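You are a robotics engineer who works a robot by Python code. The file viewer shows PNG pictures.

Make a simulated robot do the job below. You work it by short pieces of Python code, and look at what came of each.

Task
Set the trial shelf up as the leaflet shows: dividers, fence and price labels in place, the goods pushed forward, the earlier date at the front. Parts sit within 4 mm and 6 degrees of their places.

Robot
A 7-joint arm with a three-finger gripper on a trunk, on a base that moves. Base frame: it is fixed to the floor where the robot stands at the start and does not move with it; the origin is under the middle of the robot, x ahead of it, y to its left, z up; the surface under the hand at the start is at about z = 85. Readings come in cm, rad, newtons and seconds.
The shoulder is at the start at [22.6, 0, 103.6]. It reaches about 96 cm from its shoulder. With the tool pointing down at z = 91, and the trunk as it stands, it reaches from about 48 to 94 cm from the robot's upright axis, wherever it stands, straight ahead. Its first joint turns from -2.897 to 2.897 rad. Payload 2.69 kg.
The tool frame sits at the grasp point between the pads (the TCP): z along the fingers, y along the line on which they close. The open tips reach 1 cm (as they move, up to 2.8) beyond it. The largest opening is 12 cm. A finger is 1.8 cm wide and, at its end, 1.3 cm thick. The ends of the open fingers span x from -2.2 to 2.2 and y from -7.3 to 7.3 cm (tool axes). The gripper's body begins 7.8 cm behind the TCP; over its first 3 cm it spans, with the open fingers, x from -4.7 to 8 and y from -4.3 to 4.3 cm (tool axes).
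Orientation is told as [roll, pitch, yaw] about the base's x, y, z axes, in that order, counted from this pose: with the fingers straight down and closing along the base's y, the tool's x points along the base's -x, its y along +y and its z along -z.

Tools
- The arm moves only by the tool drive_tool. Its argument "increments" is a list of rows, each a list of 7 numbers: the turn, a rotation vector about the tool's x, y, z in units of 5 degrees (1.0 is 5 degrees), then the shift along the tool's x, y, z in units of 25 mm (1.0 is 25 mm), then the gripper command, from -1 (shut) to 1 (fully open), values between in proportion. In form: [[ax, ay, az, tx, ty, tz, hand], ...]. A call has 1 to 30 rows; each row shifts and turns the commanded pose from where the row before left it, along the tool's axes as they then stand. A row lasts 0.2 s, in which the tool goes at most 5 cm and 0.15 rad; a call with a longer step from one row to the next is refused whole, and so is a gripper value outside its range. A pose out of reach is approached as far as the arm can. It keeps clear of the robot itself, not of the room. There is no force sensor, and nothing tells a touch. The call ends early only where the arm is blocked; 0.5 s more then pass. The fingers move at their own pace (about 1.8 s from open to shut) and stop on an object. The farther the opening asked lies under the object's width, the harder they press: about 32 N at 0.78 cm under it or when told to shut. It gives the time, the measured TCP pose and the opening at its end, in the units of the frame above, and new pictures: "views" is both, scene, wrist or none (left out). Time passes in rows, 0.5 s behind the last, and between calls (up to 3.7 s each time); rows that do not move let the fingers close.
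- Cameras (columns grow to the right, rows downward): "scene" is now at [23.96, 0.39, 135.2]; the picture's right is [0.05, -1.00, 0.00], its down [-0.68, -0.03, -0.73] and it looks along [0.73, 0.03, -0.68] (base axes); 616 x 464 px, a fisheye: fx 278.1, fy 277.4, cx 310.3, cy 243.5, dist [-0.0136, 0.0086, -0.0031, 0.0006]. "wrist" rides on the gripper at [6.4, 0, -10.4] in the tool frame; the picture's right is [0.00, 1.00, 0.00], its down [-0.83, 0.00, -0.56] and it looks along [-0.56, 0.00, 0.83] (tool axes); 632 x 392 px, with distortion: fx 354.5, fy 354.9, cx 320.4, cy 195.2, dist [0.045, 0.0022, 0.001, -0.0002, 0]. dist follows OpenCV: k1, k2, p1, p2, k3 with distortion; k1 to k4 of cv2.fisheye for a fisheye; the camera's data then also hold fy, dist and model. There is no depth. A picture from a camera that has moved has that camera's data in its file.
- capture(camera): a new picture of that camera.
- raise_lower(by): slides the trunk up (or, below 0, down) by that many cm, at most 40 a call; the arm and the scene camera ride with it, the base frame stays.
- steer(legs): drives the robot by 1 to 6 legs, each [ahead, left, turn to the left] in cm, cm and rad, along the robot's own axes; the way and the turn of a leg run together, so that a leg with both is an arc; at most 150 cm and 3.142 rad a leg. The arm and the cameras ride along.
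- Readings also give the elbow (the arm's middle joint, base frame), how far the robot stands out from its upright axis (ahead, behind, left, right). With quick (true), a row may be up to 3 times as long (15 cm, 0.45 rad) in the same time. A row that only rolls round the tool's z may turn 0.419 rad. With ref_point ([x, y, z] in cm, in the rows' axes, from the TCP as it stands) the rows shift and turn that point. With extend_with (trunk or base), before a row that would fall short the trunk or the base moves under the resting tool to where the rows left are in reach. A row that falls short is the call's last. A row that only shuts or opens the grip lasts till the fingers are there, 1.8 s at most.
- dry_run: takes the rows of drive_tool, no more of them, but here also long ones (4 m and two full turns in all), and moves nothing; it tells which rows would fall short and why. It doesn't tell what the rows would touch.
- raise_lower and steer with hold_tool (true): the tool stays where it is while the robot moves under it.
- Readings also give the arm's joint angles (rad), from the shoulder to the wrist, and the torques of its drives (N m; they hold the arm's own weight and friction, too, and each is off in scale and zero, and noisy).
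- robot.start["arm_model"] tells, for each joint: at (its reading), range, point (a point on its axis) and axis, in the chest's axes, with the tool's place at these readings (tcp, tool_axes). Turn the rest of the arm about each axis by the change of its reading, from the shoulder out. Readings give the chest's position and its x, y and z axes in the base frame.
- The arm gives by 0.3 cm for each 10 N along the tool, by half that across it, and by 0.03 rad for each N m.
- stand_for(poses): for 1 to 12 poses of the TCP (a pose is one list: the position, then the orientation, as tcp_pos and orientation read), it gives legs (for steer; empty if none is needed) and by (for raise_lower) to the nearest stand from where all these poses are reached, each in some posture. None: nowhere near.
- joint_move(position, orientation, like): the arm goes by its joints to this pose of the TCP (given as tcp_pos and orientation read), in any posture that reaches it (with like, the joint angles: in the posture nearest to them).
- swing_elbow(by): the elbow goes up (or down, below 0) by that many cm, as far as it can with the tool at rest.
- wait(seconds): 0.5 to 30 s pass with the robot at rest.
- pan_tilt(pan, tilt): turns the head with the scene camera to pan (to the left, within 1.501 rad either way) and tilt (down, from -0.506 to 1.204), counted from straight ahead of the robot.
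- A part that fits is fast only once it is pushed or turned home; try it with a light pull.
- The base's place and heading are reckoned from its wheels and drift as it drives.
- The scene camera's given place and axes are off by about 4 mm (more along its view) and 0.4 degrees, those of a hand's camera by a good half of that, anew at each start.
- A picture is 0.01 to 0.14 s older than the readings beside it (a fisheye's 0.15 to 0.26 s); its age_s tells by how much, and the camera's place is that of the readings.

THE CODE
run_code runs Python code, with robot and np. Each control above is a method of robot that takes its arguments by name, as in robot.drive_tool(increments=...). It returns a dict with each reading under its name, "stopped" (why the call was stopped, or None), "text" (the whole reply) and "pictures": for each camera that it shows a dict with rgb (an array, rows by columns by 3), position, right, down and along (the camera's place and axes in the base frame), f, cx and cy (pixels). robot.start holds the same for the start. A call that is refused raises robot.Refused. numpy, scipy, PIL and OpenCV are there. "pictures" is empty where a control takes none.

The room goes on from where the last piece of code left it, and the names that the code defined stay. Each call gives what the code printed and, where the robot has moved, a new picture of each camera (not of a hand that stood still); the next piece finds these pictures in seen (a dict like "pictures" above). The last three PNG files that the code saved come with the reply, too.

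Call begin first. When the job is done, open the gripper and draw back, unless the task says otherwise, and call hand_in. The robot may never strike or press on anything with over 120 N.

Request:
begin()

```text
The code runs in /workdir/runs/start0.
clock: 0.0
tcp_pos: [48.92, -17.49, 112.0]
orientation: [0.002, -0.004, -0.001]
finger_gap: 12.0
joint angles: [1.695, 1.922, -0.843, 1.998, -0.887, 2.011, -2.545]
joint torques: [-0.32, 8.44, 7.71, -3.44, 0.03, 0.0, -0.07]
elbow: [20.89, -32.99, 118.31]
trunk travel left (down, up): [-61.3, 0.0]
robot x, y, heading: [0.29, 0.25, -0.0]
stands out: [53.9, 30.6, 30.6, 40.7]
chest position: [12.53, -0.06, 103.67]
chest axes: [[1.0, 0.0, 0.0], [0.0, 1.0, 0.0], [0.0, 0.0, 1.0]]
head pan, tilt: [0.047, 0.754]
at 0 s; pictures: scene, wrist
```

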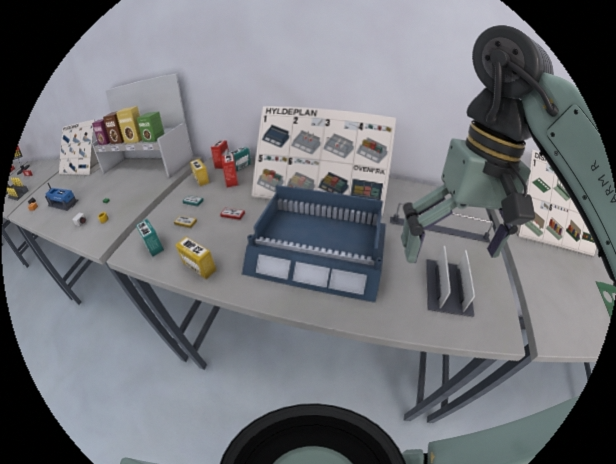

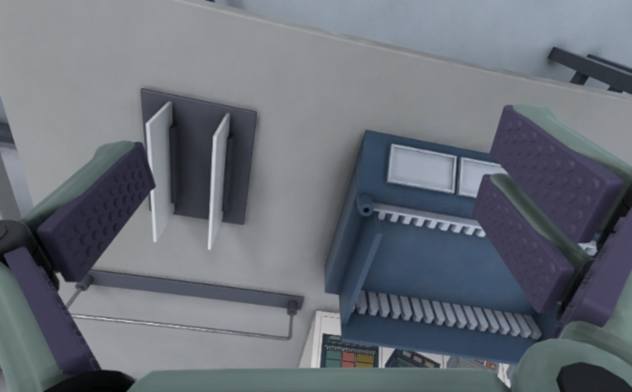

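```python
import cv2, os
from PIL import Image
print(robot.start.keys())
for k,v in robot.start.items():
    if k!='pictures': print(k,v)
for k,p in robot.start['pictures'].items():
    print(k,{a:b for a,b in p.items() if a!='rgb'})
s=robot.start['pictures']['scene']['rgb']
Image.fromarray(s[90:320,230:430]).resize((1000,1150),Image.LANCZOS).save('a.png')
Image.fromarray(s[110:310,110:290]).resize((1080,1200),Image.LANCZOS).save('b.png')
```

```text
dict_keys(['stopped', 'text', 'clock', 'tcp_pos', 'orientation', 'finger_gap', 'joint angles', 'joint torques', 'elbow', 'trunk travel left (down, up)', 'robot x, y, heading', 'stands out', 'chest position', 'chest axes', 'head pan, tilt', 'pictures', 'arm_model'])
stopped None
text clock: 0.0
tcp_pos: [48.92, -17.49, 112.0]
orientation: [0.002, -0.004, -0.001]
finger_gap: 12.0
joint angles: [1.695, 1.922, -0.843, 1.998, -0.887, 2.011, -2.545]
joint torques: [-0.32, 8.44, 7.71, -3.44, 0.03, 0.0, -0.07]
elbow: [20.89, -32.99, 118.31]
trunk travel left (down, up): [-61.3, 0.0]
robot x, y, heading: [0.29, 0.25, -0.0]
stands out: [53.9, 30.6, 30.6, 40.7]
chest position: [12.53, -0.06, 103.67]
chest axes: [[1.0, 0.0, 0.0], [0.0, 1.0, 0.0], [0.0, 0.0, 1.0]]
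head pan, tilt: [0.047, 0.754]
clock 0.0
tcp_pos [48.92, -17.49, 112.0]
orientation [0.002, -0.004, -0.001]
finger_gap 12.0
joint angles [1.695, 1.922, -0.843, 1.998, -0.887, 2.011, -2.545]
joint torques [-0.32, 8.44, 7.71, -3.44, 0.03, 0.0, -0.07]
elbow [20.89, -32.99, 118.31]
trunk travel left (down, up) [-61.3, 0.0]
robot x, y, heading [0.29, 0.25, -0.0]
stands out [53.9, 30.6, 30.6, 40.7]
chest position [12.53, -0.06, 103.67]
chest axes [[1.0, 0.0, 0.0], [0.0, 1.0, 0.0], [0.0, 0.0, 1.0]]
head pan, tilt [0.047, 0.754]
arm_model {'at': [1.69454, 1.92196, -0.84282, 1.9984, -0.8868, 2.00992, -2.54417], 'range': [[-2.86234, 2.86234], [-1.15192, 2.16421], [-2.56563, 2.56563], [0.03491, 2.56563], [-2.86234, 2.86234], [-2.00713, 2.00713], [-3.00197, 3.00197]], 'point': [[10.0, 0.0, 10.0], [10.0, 0.0, 0.0], [8.75, -10.06, 3.72], [8.54, -33.07, 14.59], [17.91, -30.0, 21.51], [36.22, -17.53, 31.94], [36.22, -17.53, 24.94]], 'axis': [[0.0, 0.0, -1.0], [-0.9924, 0.1234, 0.0], [-0.1159, -0.9318, 0.344], [-0.6286, 0.337, 0.7009], [0.7479, 0.5092, 0.4259], [-0.5626, 0.8267, -0.0004], [0.0009, 0.0001, -1.0]], 'slides': [False, False, False, False, False, False, False], 'tcp': [36.24, -17.53, 8.4], 'tool_axes': [[-1.0, -0.0002, -0.0009], [-0.0002, 1.0, 0.0001], [0.0009, 0.0001, -1.0]]}
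scene {'position': array([ 23.96,   0.39, 135.2 ]), 'right': array([ 0.0471, -0.9989,  0.    ]), 'down': array([-0.6833, -0.0322, -0.7295]), 'along': array([ 0.7287,  0.0343, -0.684 ]), 'f': 278.1, 'cx': 310.3, 'cy': 243.5, 'fy': 277.4, 'dist': array([-0.0136,  0.0086, -0.0031,  0.0006]), 'model': 'fisheye', 'age_s': 0.199}
wrist {'position': array([ 42.44, -17.52, 122.35]), 'right': array([-0.0061,  1.    ,  0.    ]), 'down': array([0.8301, 0.005 , 0.5576]), 'along': array([ 0.5576,  0.0034, -0.8301]), 'f': 354.5, 'cx': 320.4, 'cy': 195.2, 'fy': 354.9, 'dist': array([ 0.045 ,  0.0022,  0.001 , -0.0002,  0.    ]), 'model': 'radial', 'age_s': 0.113}
at 0 s; pictures: a.png, b.png
```

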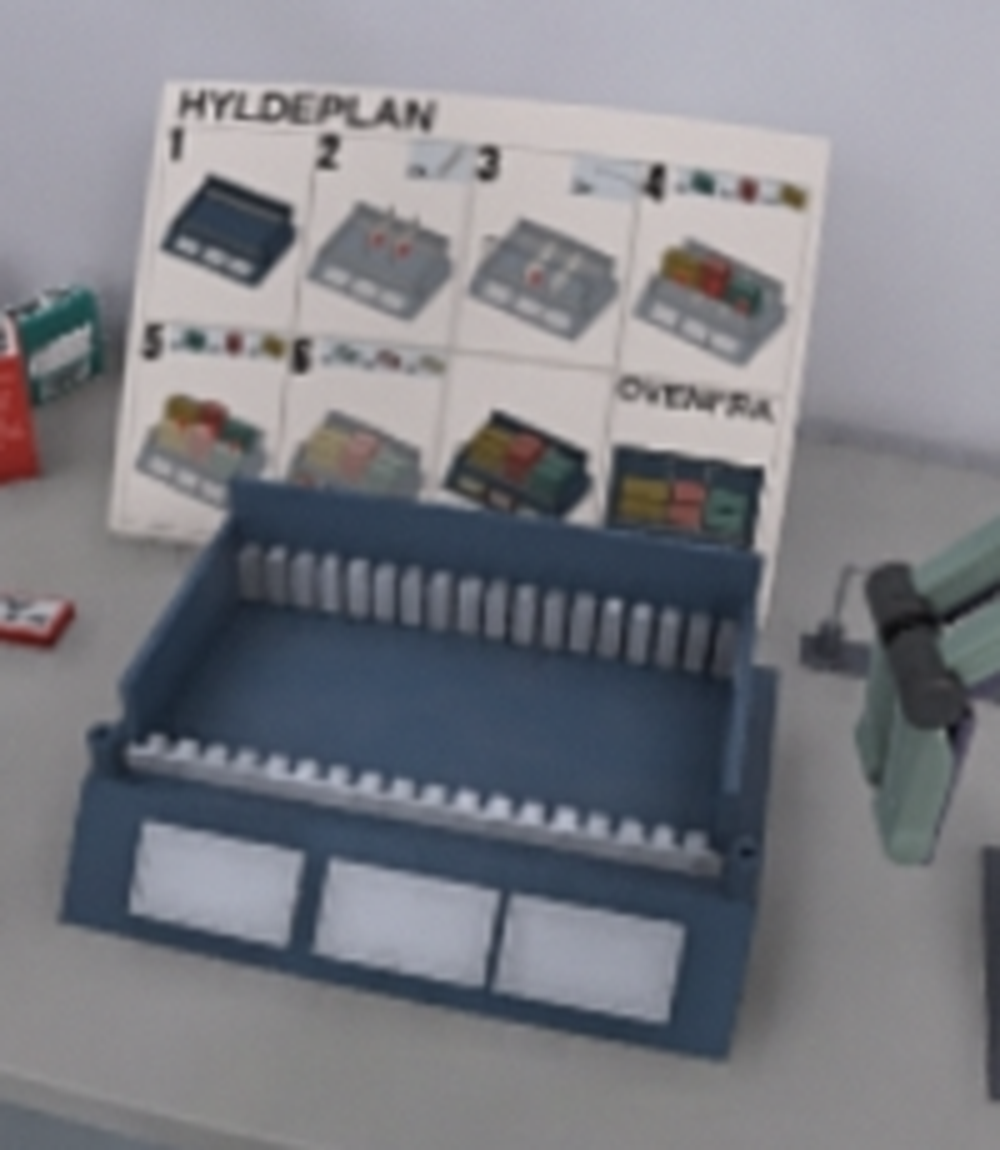

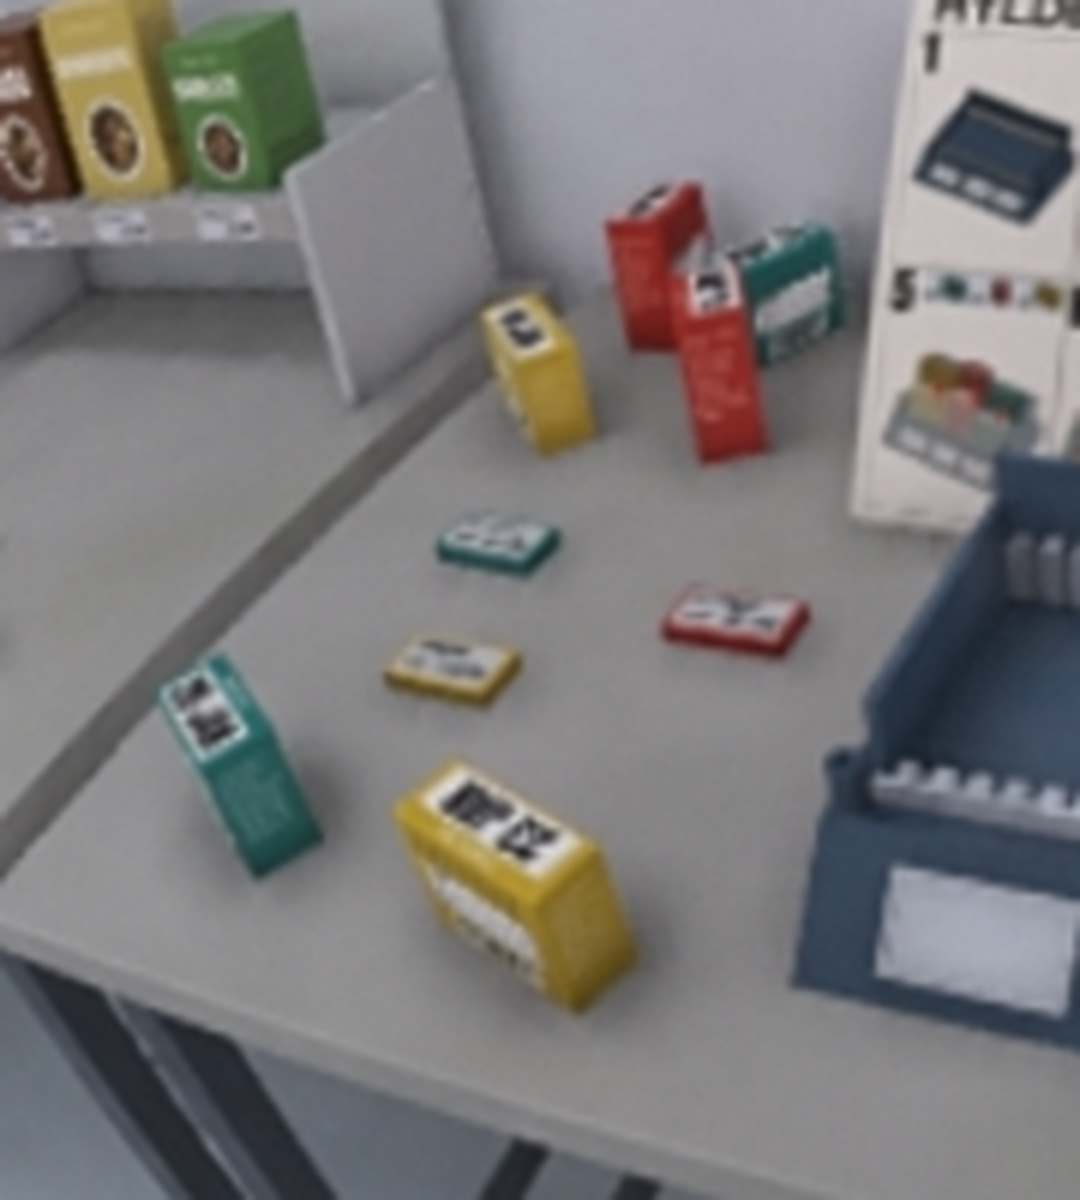

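```python
from scipy.spatial.transform import Rotation as Rot
import pickle
R0=np.diag([-1.,1,-1])
def o2R(o): return Rot.from_euler('xyz',o).as_matrix()@R0
def R2o(R): return Rot.from_matrix(R@R0.T).as_euler('xyz')
ST={'r':robot.start,'g':1.0}
def upd(r):
    ST['r']=r; return r
def cur():
    r=ST['r']; return np.array(r['tcp_pos'],float),o2R(r['orientation'])
def ray(p,uv):
    uv=np.array(uv,float).reshape(-1,1,2)
    K=np.array([[p['f'],0,p['cx']],[0,p.get('fy',p['f']),p['cy']],[0,0,1]])
    if p['model']=='fisheye': n=cv2.fisheye.undistortPoints(uv,K,np.array(p['dist']))
    else: n=cv2.undistortPoints(uv,K,np.array(p['dist']))
    n=n.reshape(-1,2)
    d=n[:,:1]*p['right']+n[:,1:]*p['down']+p['along']
    return d/np.linalg.norm(d,axis=1,keepdims=True)
def onz(p,uv,z):
    d=ray(p,uv); t=(z-p['position'][2])/d[:,2]
    return p['position']+d*t[:,None]
def proj(p,X):
    X=np.array(X,float).reshape(-1,3)-p['position']
    c=np.stack([X@p['right'],X@p['down'],X@p['along']],1)
    K=np.array([[p['f'],0,p['cx']],[0,p.get('fy',p['f']),p['cy']],[0,0,1]])
    if p['model']=='fisheye': u,_=cv2.fisheye.projectPoints(c.reshape(-1,1,3),np.zeros(3),np.zeros(3),K,np.array(p['dist']))
    else: u,_=cv2.projectPoints(c.reshape(-1,1,3),np.zeros(3),np.zeros(3),K,np.array(p['dist']))
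    return u.reshape(-1,2)
def tri(obs):
    A=np.zeros((3,3));b=np.zeros(3)
    for p,uv in obs:
        d=ray(p,uv)[0];M=np.eye(3)-np.outer(d,d);A+=M;b+=M@p['position']
    X=np.linalg.solve(A,b)
    return X,[np.round(proj(p,X)[0]-uv,1) for p,uv in obs]
np.set_printoptions(precision=2,suppress=True,linewidth=160)
S0=robot.start['pictures']['scene'];W0=robot.start['pictures']['wrist']
print('shelf corner FR',tri([(S0,(375.5,301)),(W0,(366,130))]))
print('socket R',tri([(S0,(379.3,260.5)),(W0,(366,211))]))
print('rack corner',tri([(S0,(474,317)),(W0,(141,88))]))
print('rack corner',tri([(S0,(428,309.5)),(W0,(257,111))]))
for n,uv in dict(FL=(242,274),FR=(375.5,301),leafL=(252,197),yel=(206,278),teal=(153,256),yel2=(203,185),red=(231,186),red2=(219,168),teal2=(243,168),lt=(193,202),ly=(185,222),lr=(232,214),e1=(108,262),e2=(524,358),fenceL=(392,220)).items():
    print(n,onz(S0,uv,85)[0])
```

```text
shelf corner FR (array([ 58.41, -12.29,  86.05]), [array([0.6, 0.9]), array([1.1, 1.9])])
socket R (array([ 64.57, -12.57,  92.54]), [array([0.2, 0.6]), array([0.5, 1.2])])
rack corner (array([ 54.07, -36.05,  85.27]), [array([-0.2, -0.1]), array([-0.6, -0.3])])
rack corner (array([ 56.15, -24.12,  86.07]), [array([0.2, 0.2]), array([0.4, 0.5])])
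FL [65.87 18.89 85.  ]
FR [ 59.4  -12.46  85.  ]
leafL [99.1  23.27 85.  ]
yel [63.87 27.83 85.  ]
teal [70.18 47.04 85.  ]
yel2 [107.51  44.4   85.  ]
red [106.31  32.75  85.  ]
red2 [120.84  42.29  85.  ]
teal2 [120.16  31.72  85.  ]
lt [96.37 44.04 85.  ]
ly [85.44 42.51 85.  ]
lr [89.63 27.68 85.  ]
e1 [66.46 63.11 85.  ]
e2 [ 41.72 -47.27  85.  ]
fenceL [ 88.95 -21.16  85.  ]
at 0 s; pictures: none, as the robot has not moved
```

```python
def mkrows(p0,Ra,p1,Rb,g,step=2.5,rstep=0.12,nmin=1):
    rv=Rot.from_matrix(Ra.T@Rb).as_rotvec()
    n=int(max(nmin,np.ceil(np.linalg.norm(p1-p0)/step),np.ceil(np.linalg.norm(rv)/rstep)))
    rows=[];R=Ra.copy();dR=Rot.from_rotvec(rv/n).as_matrix()
    for i in range(n):
        t=R.T@((p1-p0)/n)
        rows.append(list(rv/n/np.radians(5))+list(t/2.5)+[g])
        R=R@dR
    return [[float(x) for x in r] for r in rows]
def brief(r):
    print('t',r['clock'],'tcp',r['tcp_pos'],'o',r['orientation'],'gap',r['finger_gap'],'stop',r['stopped'])
def move(p,R=None,g=None,step=2.5,rstep=0.12,views='none',quiet=False,**kw):
    p0,Ra=cur()
    if R is None: R=Ra
    R=np.array(R,float)
    if R.shape==(3,): R=o2R(R)
    if g is None: g=ST['g']
    ST['g']=g
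    rows=mkrows(p0,Ra,np.array(p,float),R,g,step,rstep)
    while rows:
        ch,rows=rows[:30],rows[30:]
        r=upd(robot.drive_tool(increments=ch,views=views if not rows else 'none',**kw))
        if r['stopped']: print(r['text']);break
    if not quiet: brief(r)
    return r
def dry(p,R):
    p0,Ra=cur();R=np.array(R,float)
    if R.shape==(3,): R=o2R(R)
    rows=mkrows(p0,Ra,np.array(p,float),R,ST['g'],5,0.15)
    print(robot.dry_run(increments=rows[:30])['text'])
def cap(c='wrist'):
    return robot.capture(camera=c)['pictures'][c]
def show(p,name='a.png',box=None,k=2,rot=False):
    im=p['rgb'] if isinstance(p,dict) else p
    if box: im=im[box[1]:box[3],box[0]:box[2]]
    im=cv2.resize(im,None,fx=k,fy=k,interpolation=cv2.INTER_CUBIC)
    if rot: im=im[::-1,::-1]
    Image.fromarray(np.ascontiguousarray(im)).save(name)
dry([80,5,110],[0,-0.55,-0.21])
```

```text
every row is in reach
at 0 s; pictures: scene, wrist
```

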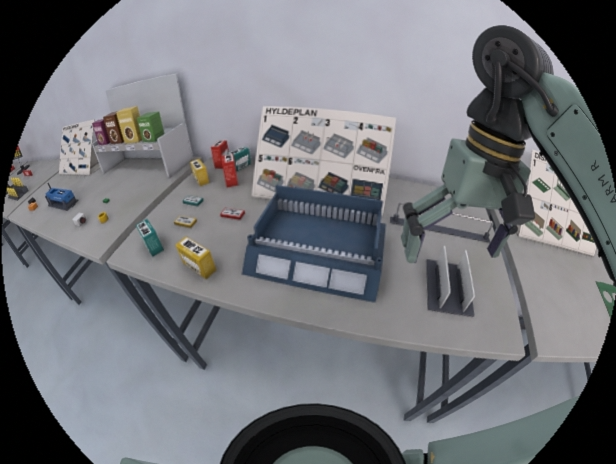

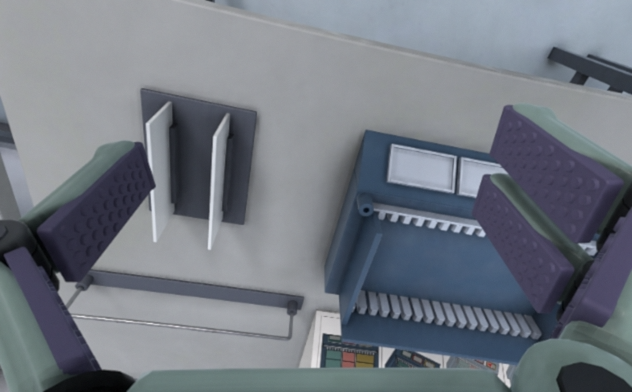

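```python
r=move([78,6,111],[0,-0.45,-0.21],views='both')
P=r['pictures']['wrist'];L1=P
show(P,'a.png',k=2.4,rot=True)
print(r['joint angles'],r['elbow'])
```

```text
t 3.6 tcp [77.9, 6.07, 110.94] o [-0.005, -0.443, -0.205] gap 12.0 stop None
[0.759, 2.025, -1.22, 1.642, -1.497, 1.691, -1.984] [47.84, -19.3, 120.6]
at 4 s; pictures: scene, wrist, a.png
```

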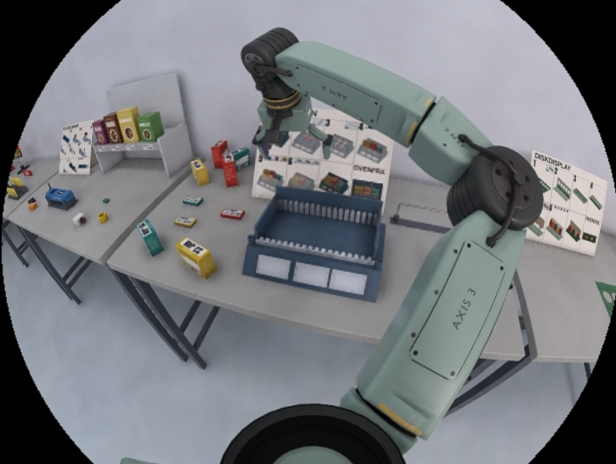

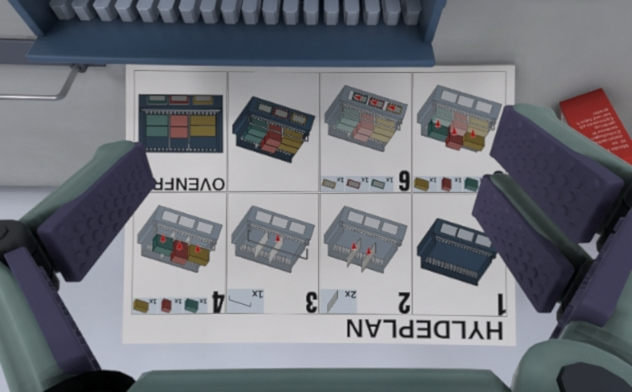

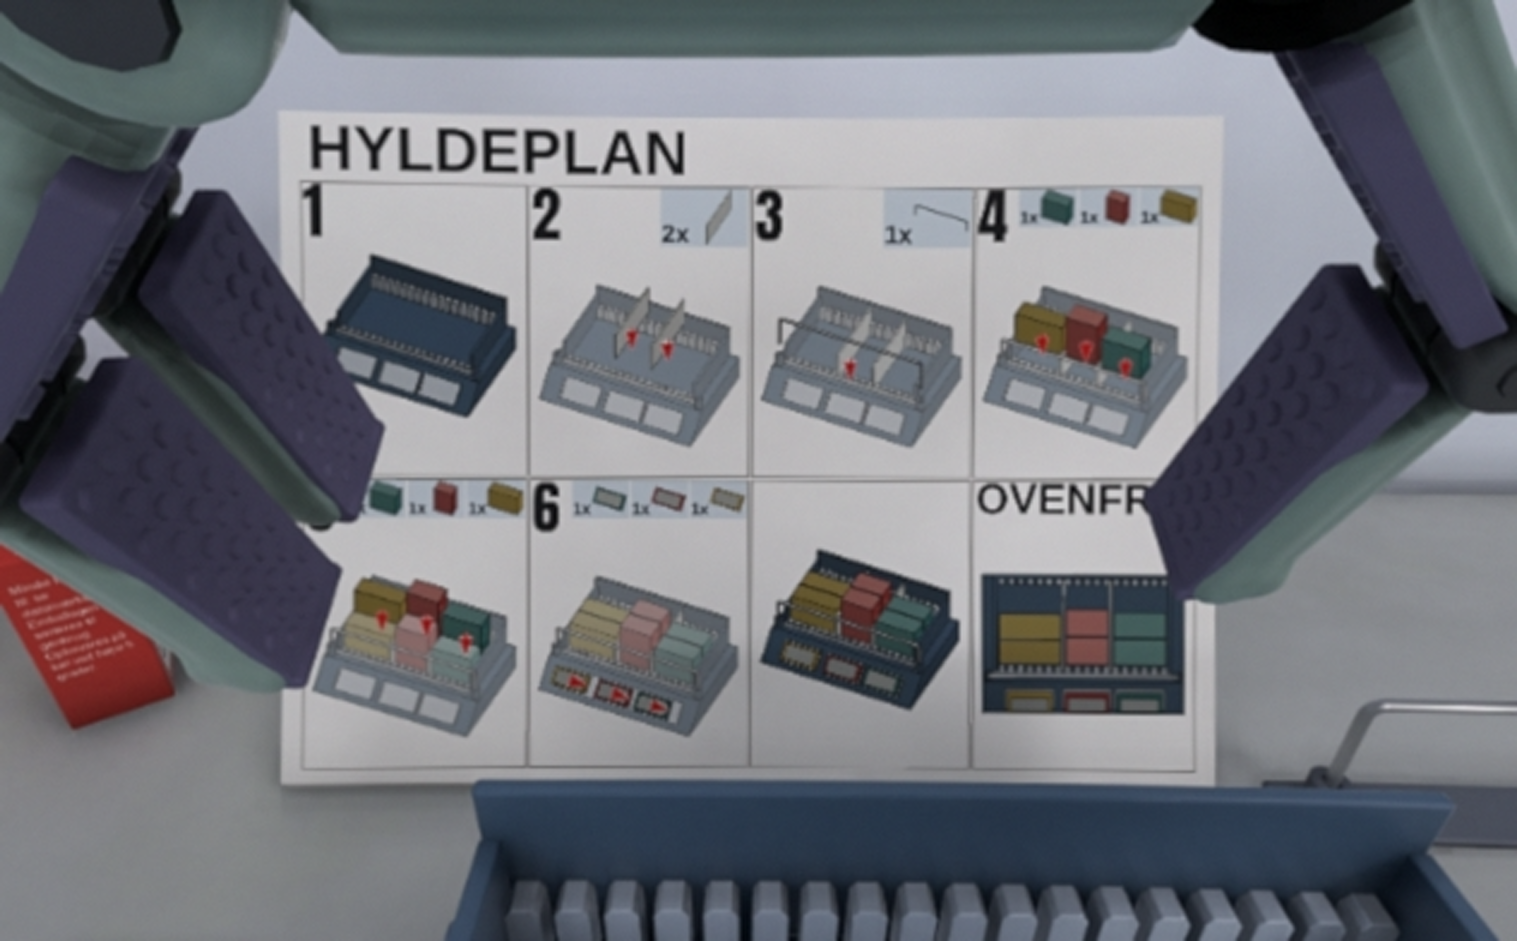

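```python
print('TL',tri([(S0,(262.5,106)),(L1,(516,346))]))
print('TR',tri([(S0,(396,117.5)),(L1,(122,344))]))
print('BL',tri([(S0,(251.5,197)),(L1,(515,65))]))
print('back wall L',tri([(S0,(276.5,186)),(L1,(434,65))]))
print('back wall R',tri([(S0,(382,201)),(L1,(26,57))]))
print('BR',tri([(W0,(316,310)),(L1,(125,65))]))
```

```text
TL (array([117.39,  21.22, 110.93]), [array([-0.4,  0.2]), array([-1.4,  0.7])])
TR (array([104.8 , -21.44, 111.72]), [array([0.2, 0.9]), array([0.3, 2.9])])
BL (array([97.18, 22.81, 86.25]), [array([0.2, 0. ]), array([0.5, 0.1])])
back wall L (array([85.22, 12.09, 97.79]), [array([-0.2, -0. ]), array([-0.8,  0.2])])
back wall R (array([ 79.93, -14.46,  97.52]), [array([-0.4,  0.7]), array([-1.2,  2.8])])
BR (array([ 89.35, -18.01,  85.53]), [array([-0.5,  1.1]), array([ 0.2, -1.6])])
at 4 s; pictures: none, as the robot has not moved
```

```python
BL=np.array([97.4,22.8,85.8]);BR=np.array([89.1,-18.0,85.8]);TM=np.array([110,-0.2,111.5])
nrm=np.cross(BL-BR,TM-BR);nrm/=np.linalg.norm(nrm)
if nrm[2]<0:nrm=-nrm
print(nrm)
def onpl(p,uv,X0,n):
    d=ray(p,uv);t=((X0-p['position'])@n)/(d@n);return p['position']+d*t[:,None]
pc=onpl(L1,(180,125),BL,nrm)[0];print(pc)
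Rl=o2R([0,-0.2,-0.205])
al=Rl@np.array([-0.56,0,0.83]);dn=Rl@np.array([-0.83,0,-0.56])
cam=pc-19*al+2*dn
tcp=cam-Rl@np.array([6.4,0,-10.4]);print(tcp,cam,(tcp-BL)@nrm)
dry(tcp,Rl)
```

```text
[-0.82  0.17  0.55]
[ 93.75 -12.99  91.2 ]
[ 90.01 -12.21  97.05] [ 81.85 -10.52 105.97] 6.405563070245552
every row is in reach
at 4 s; pictures: scene, wrist
```

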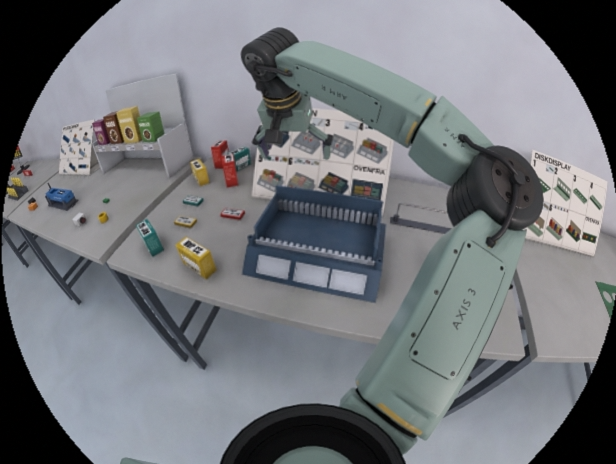

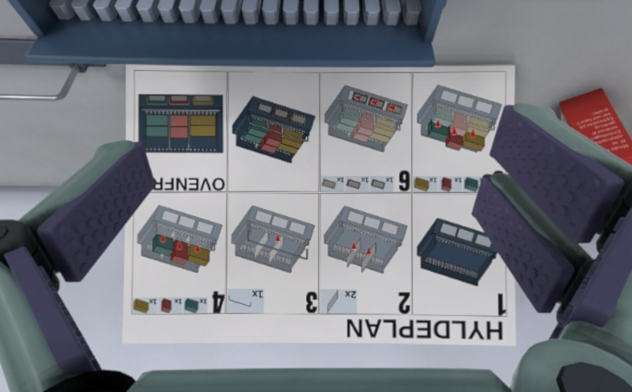

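```python
move([87,-11.6,108],Rl)
r=move([89.6,-12.1,98.5],Rl,views='both',step=1.5)
L2=r['pictures']['wrist']
show(L2,'a.png',box=(200,40,450,240),k=6,rot=True)
```

```text
t 5.9 tcp [86.93, -11.71, 107.87] o [0.005, -0.199, -0.209] gap 12.0 stop None
t 7.8 tcp [89.72, -11.97, 98.6] o [-0.005, -0.204, -0.208] gap 12.0 stop None
at 8 s; pictures: scene, wrist, a.png
```

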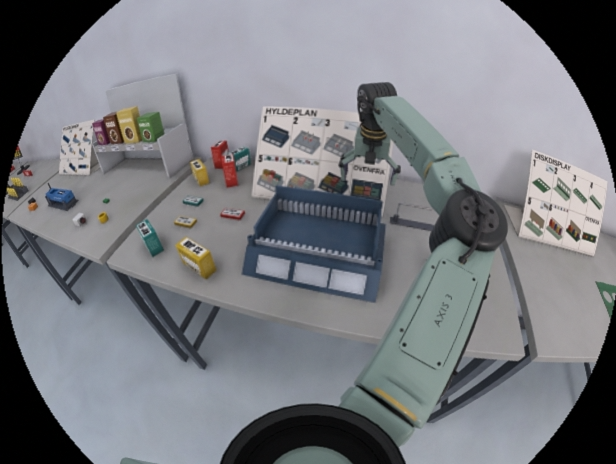

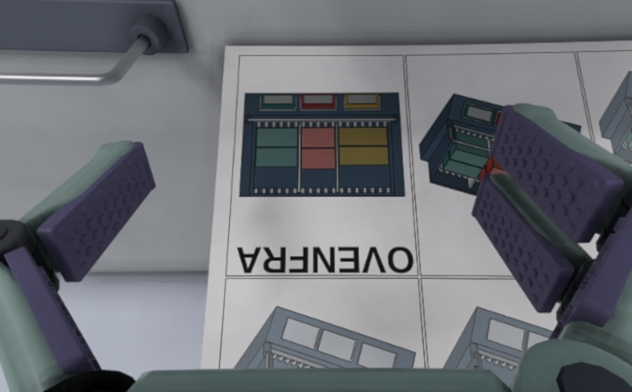

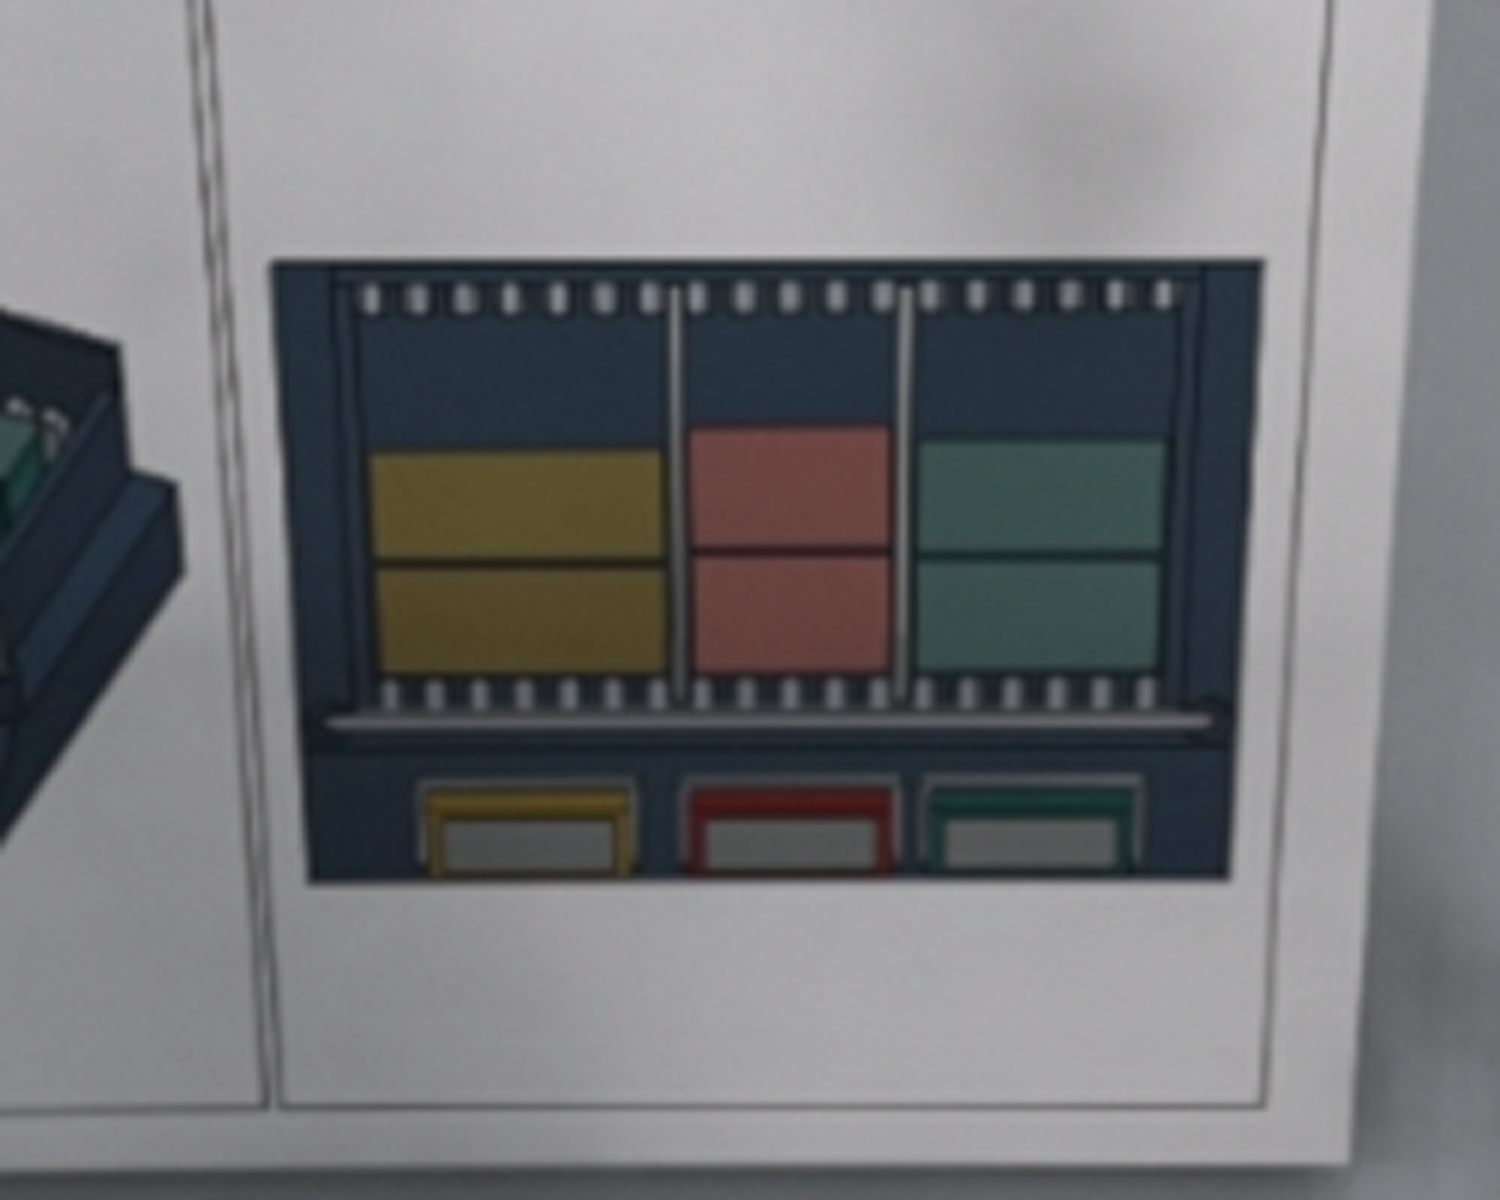

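```python
U=np.array([np.cos(-0.205),np.sin(-0.205),0]);V=np.array([-U[1],U[0],0]);Z=np.array([0,0,1.])
b=np.array([89.6,-12.1,98.5])
r=move(b+V*15,Rl,views='wrist');L3=r['pictures']['wrist']
show(L3,'a.png',box=(130,40,510,280),k=4,rot=True)
r=move(b+V*26,Rl,views='wrist');L4=r['pictures']['wrist']
show(L4,'b.png',box=(130,40,510,280),k=4,rot=True)
r=move(b+V*15+U*6.5+Z*11,Rl,views='wrist');L5=r['pictures']['wrist']
show(L5,'c.png',box=(130,40,510,280),k=4,rot=True)
```

```text
t 9.4 tcp [92.72, 2.35, 98.48] o [-0.005, -0.203, -0.203] gap 12.0 stop None
t 10.9 tcp [94.56, 13.43, 98.61] o [0.002, -0.198, -0.204] gap 12.0 stop None
t 12.0 tcp [95.66, 10.73, 101.1] o [0.004, -0.2, -0.202] gap 12.0 stop None
at 12 s; pictures: scene, wrist, a.png, b.png, c.png
```

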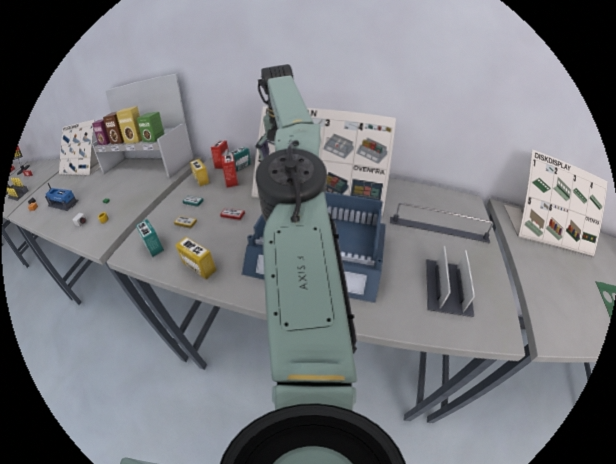

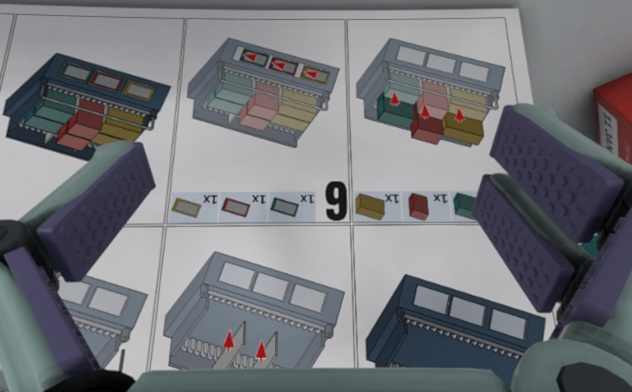

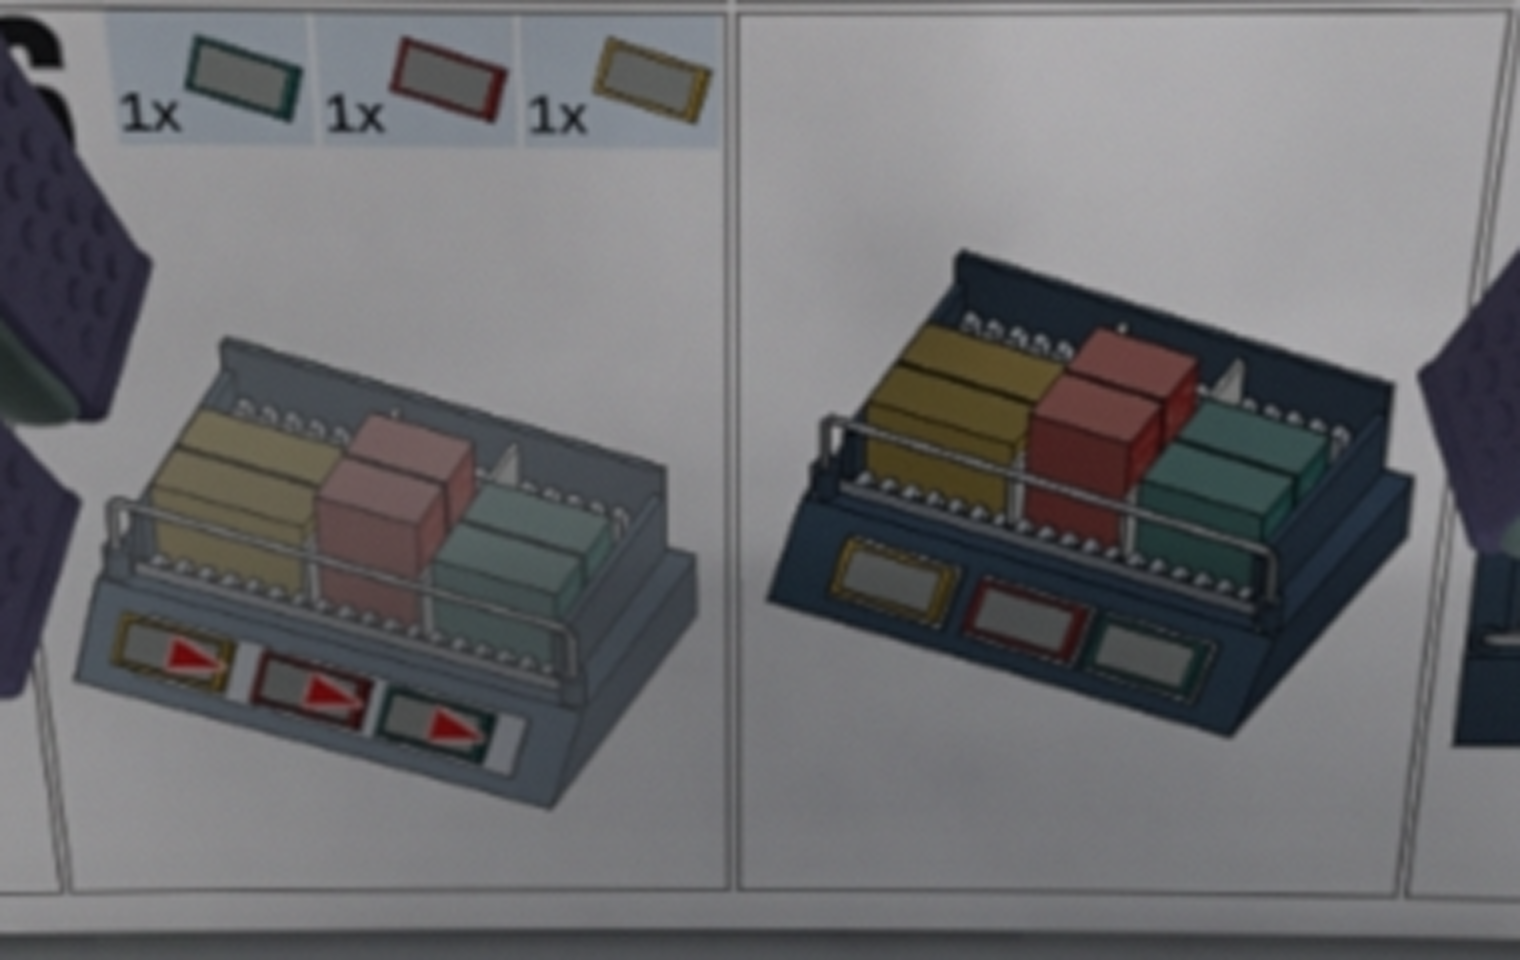

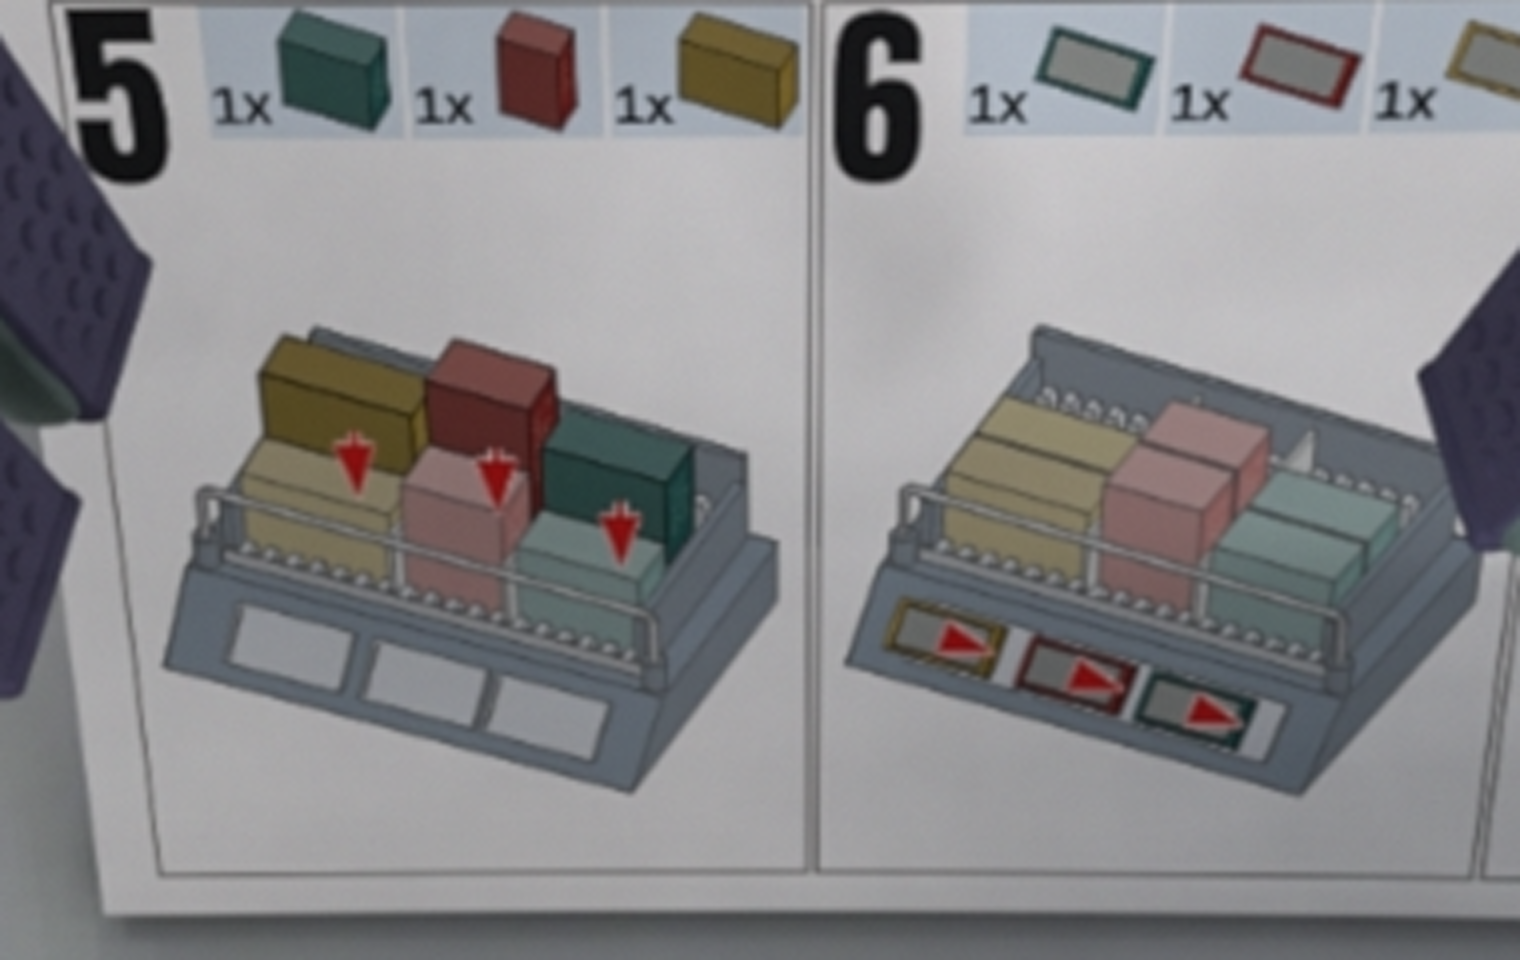

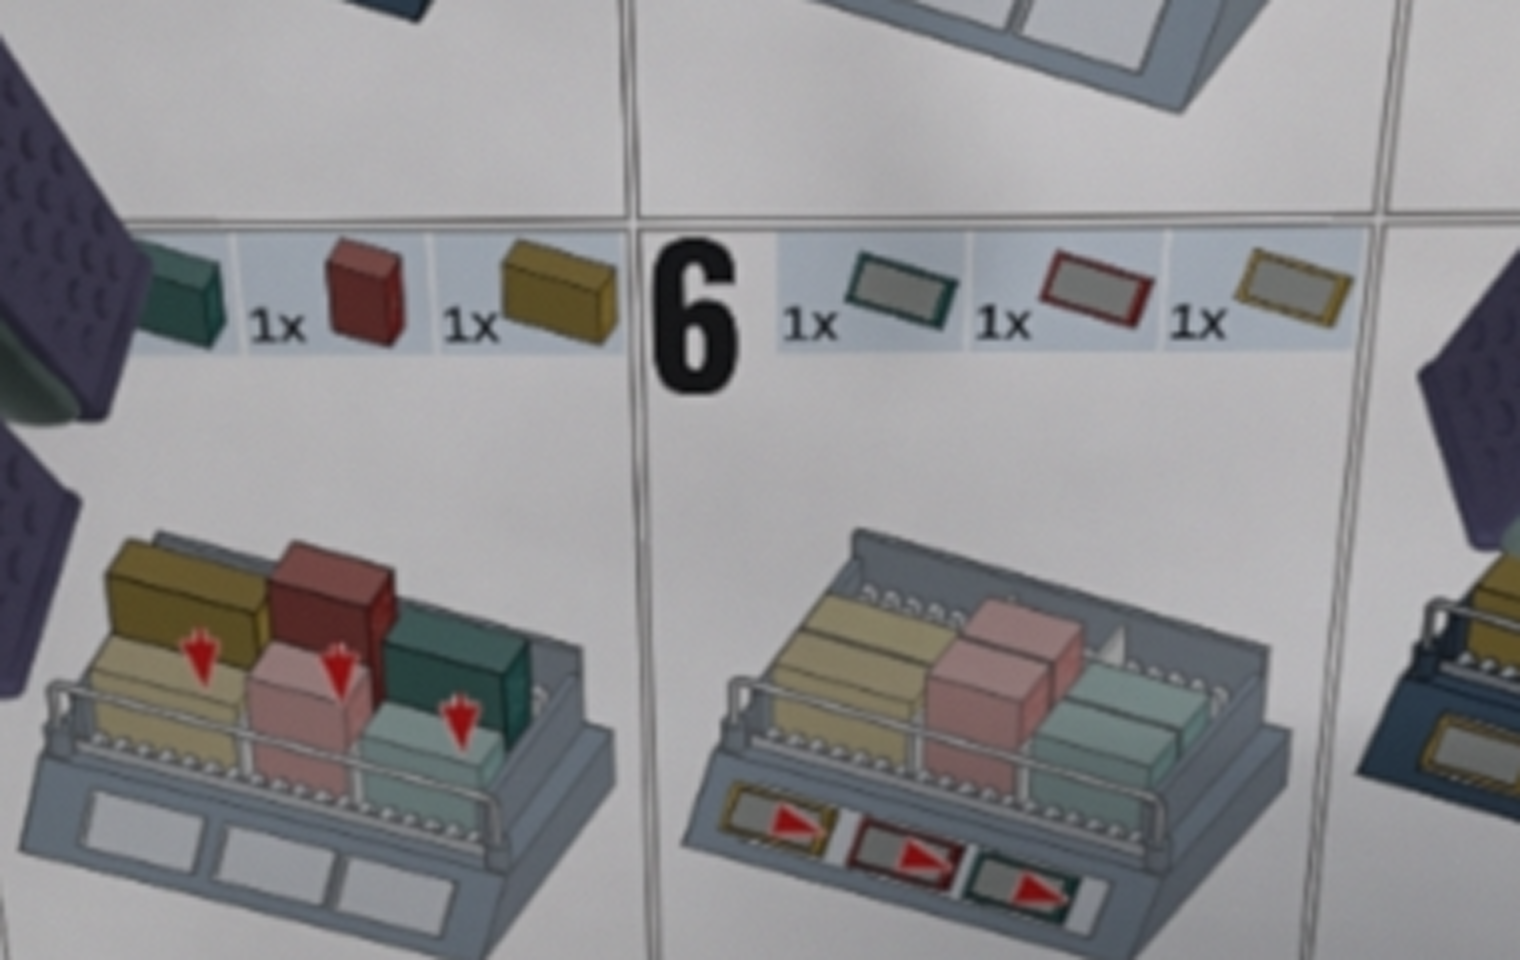

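```python
print(ST['r']['text'])
def move(p,R=None,g=None,step=2.5,rstep=0.12,views='none',quiet=False,**kw):
    p0,Ra=cur()
    if R is None: R=Ra
    R=np.array(R,float)
    if R.shape==(3,): R=o2R(R)
    if g is None: g=ST['g']
    ST['g']=g
    rows=mkrows(p0,Ra,np.array(p,float),R,g,step,rstep)
    while rows:
        ch,rows=rows[:30],rows[30:]
        r=upd(robot.drive_tool(increments=ch,views=views if not rows else 'none',**kw))
        if r['stopped'] or not r['text'].startswith('clock'): print('!!',r['text'].split('clock')[0]);break
    p1,R1=cur();e=p1-np.array(p);er=np.linalg.norm(Rot.from_matrix(R1.T@R).as_rotvec())
    if not quiet or np.linalg.norm(e)>0.6: print('t',r['clock'],'tcp',r['tcp_pos'],'o',r['orientation'],'gap',r['finger_gap'],'err',e,round(er,3))
    return r
def W(u,v,z): return U*u+V*v+Z*z
def T(X): X=np.array(X,float); return np.stack([X@U,X@V,X@Z],-1)
move(W(82,28,109),Rl)
r=move(W(71,16,106),[0,0.3,-0.205],views='both');A1=r['pictures']['wrist']
show(A1,'a.png',k=2.4,rot=True)
```

```text
clock: 12.0
tcp_pos: [95.66, 10.73, 101.1]
orientation: [0.004, -0.2, -0.202]
finger_gap: 12.0
joint angles: [-0.026, 1.857, -1.541, 0.271, -1.614, 1.677, -2.651]
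joint torques: [-0.36, 17.65, 3.38, -0.34, -0.09, -0.13, -0.02]
elbow: [57.4, 4.56, 114.2]
out of reach, approached as far as the arm can: row 2 (row 2: the arm is stretched; short by 0.9 cm and 0.0 rad)
joints allow a turn about the tool's z of: [5.76, -0.349]
trunk travel left (down, up): [-61.3, 0.0]
robot x, y, heading: [0.29, 0.25, -0.0]
stands out: [99.3, 30.6, 30.6, 30.6]
chest position: [12.6, 0.02, 103.7]
chest axes: [[1.0, 0.0, 0.0001], [0.0, 1.0, -0.0001], [-0.0001, 0.0001, 1.0]]
head pan, tilt: [0.047, 0.754]
t 13.4 tcp [85.82, 10.57, 108.9] o [0.004, -0.205, -0.202] gap 12.0 err [-0.16 -0.15 -0.1 ] 0.007
t 15.2 tcp [72.77, 1.05, 106.13] o [-0.002, 0.302, -0.214] gap 12.0 err [-0.   -0.16  0.13] 0.009
at 15 s; pictures: scene, wrist, a.png
```

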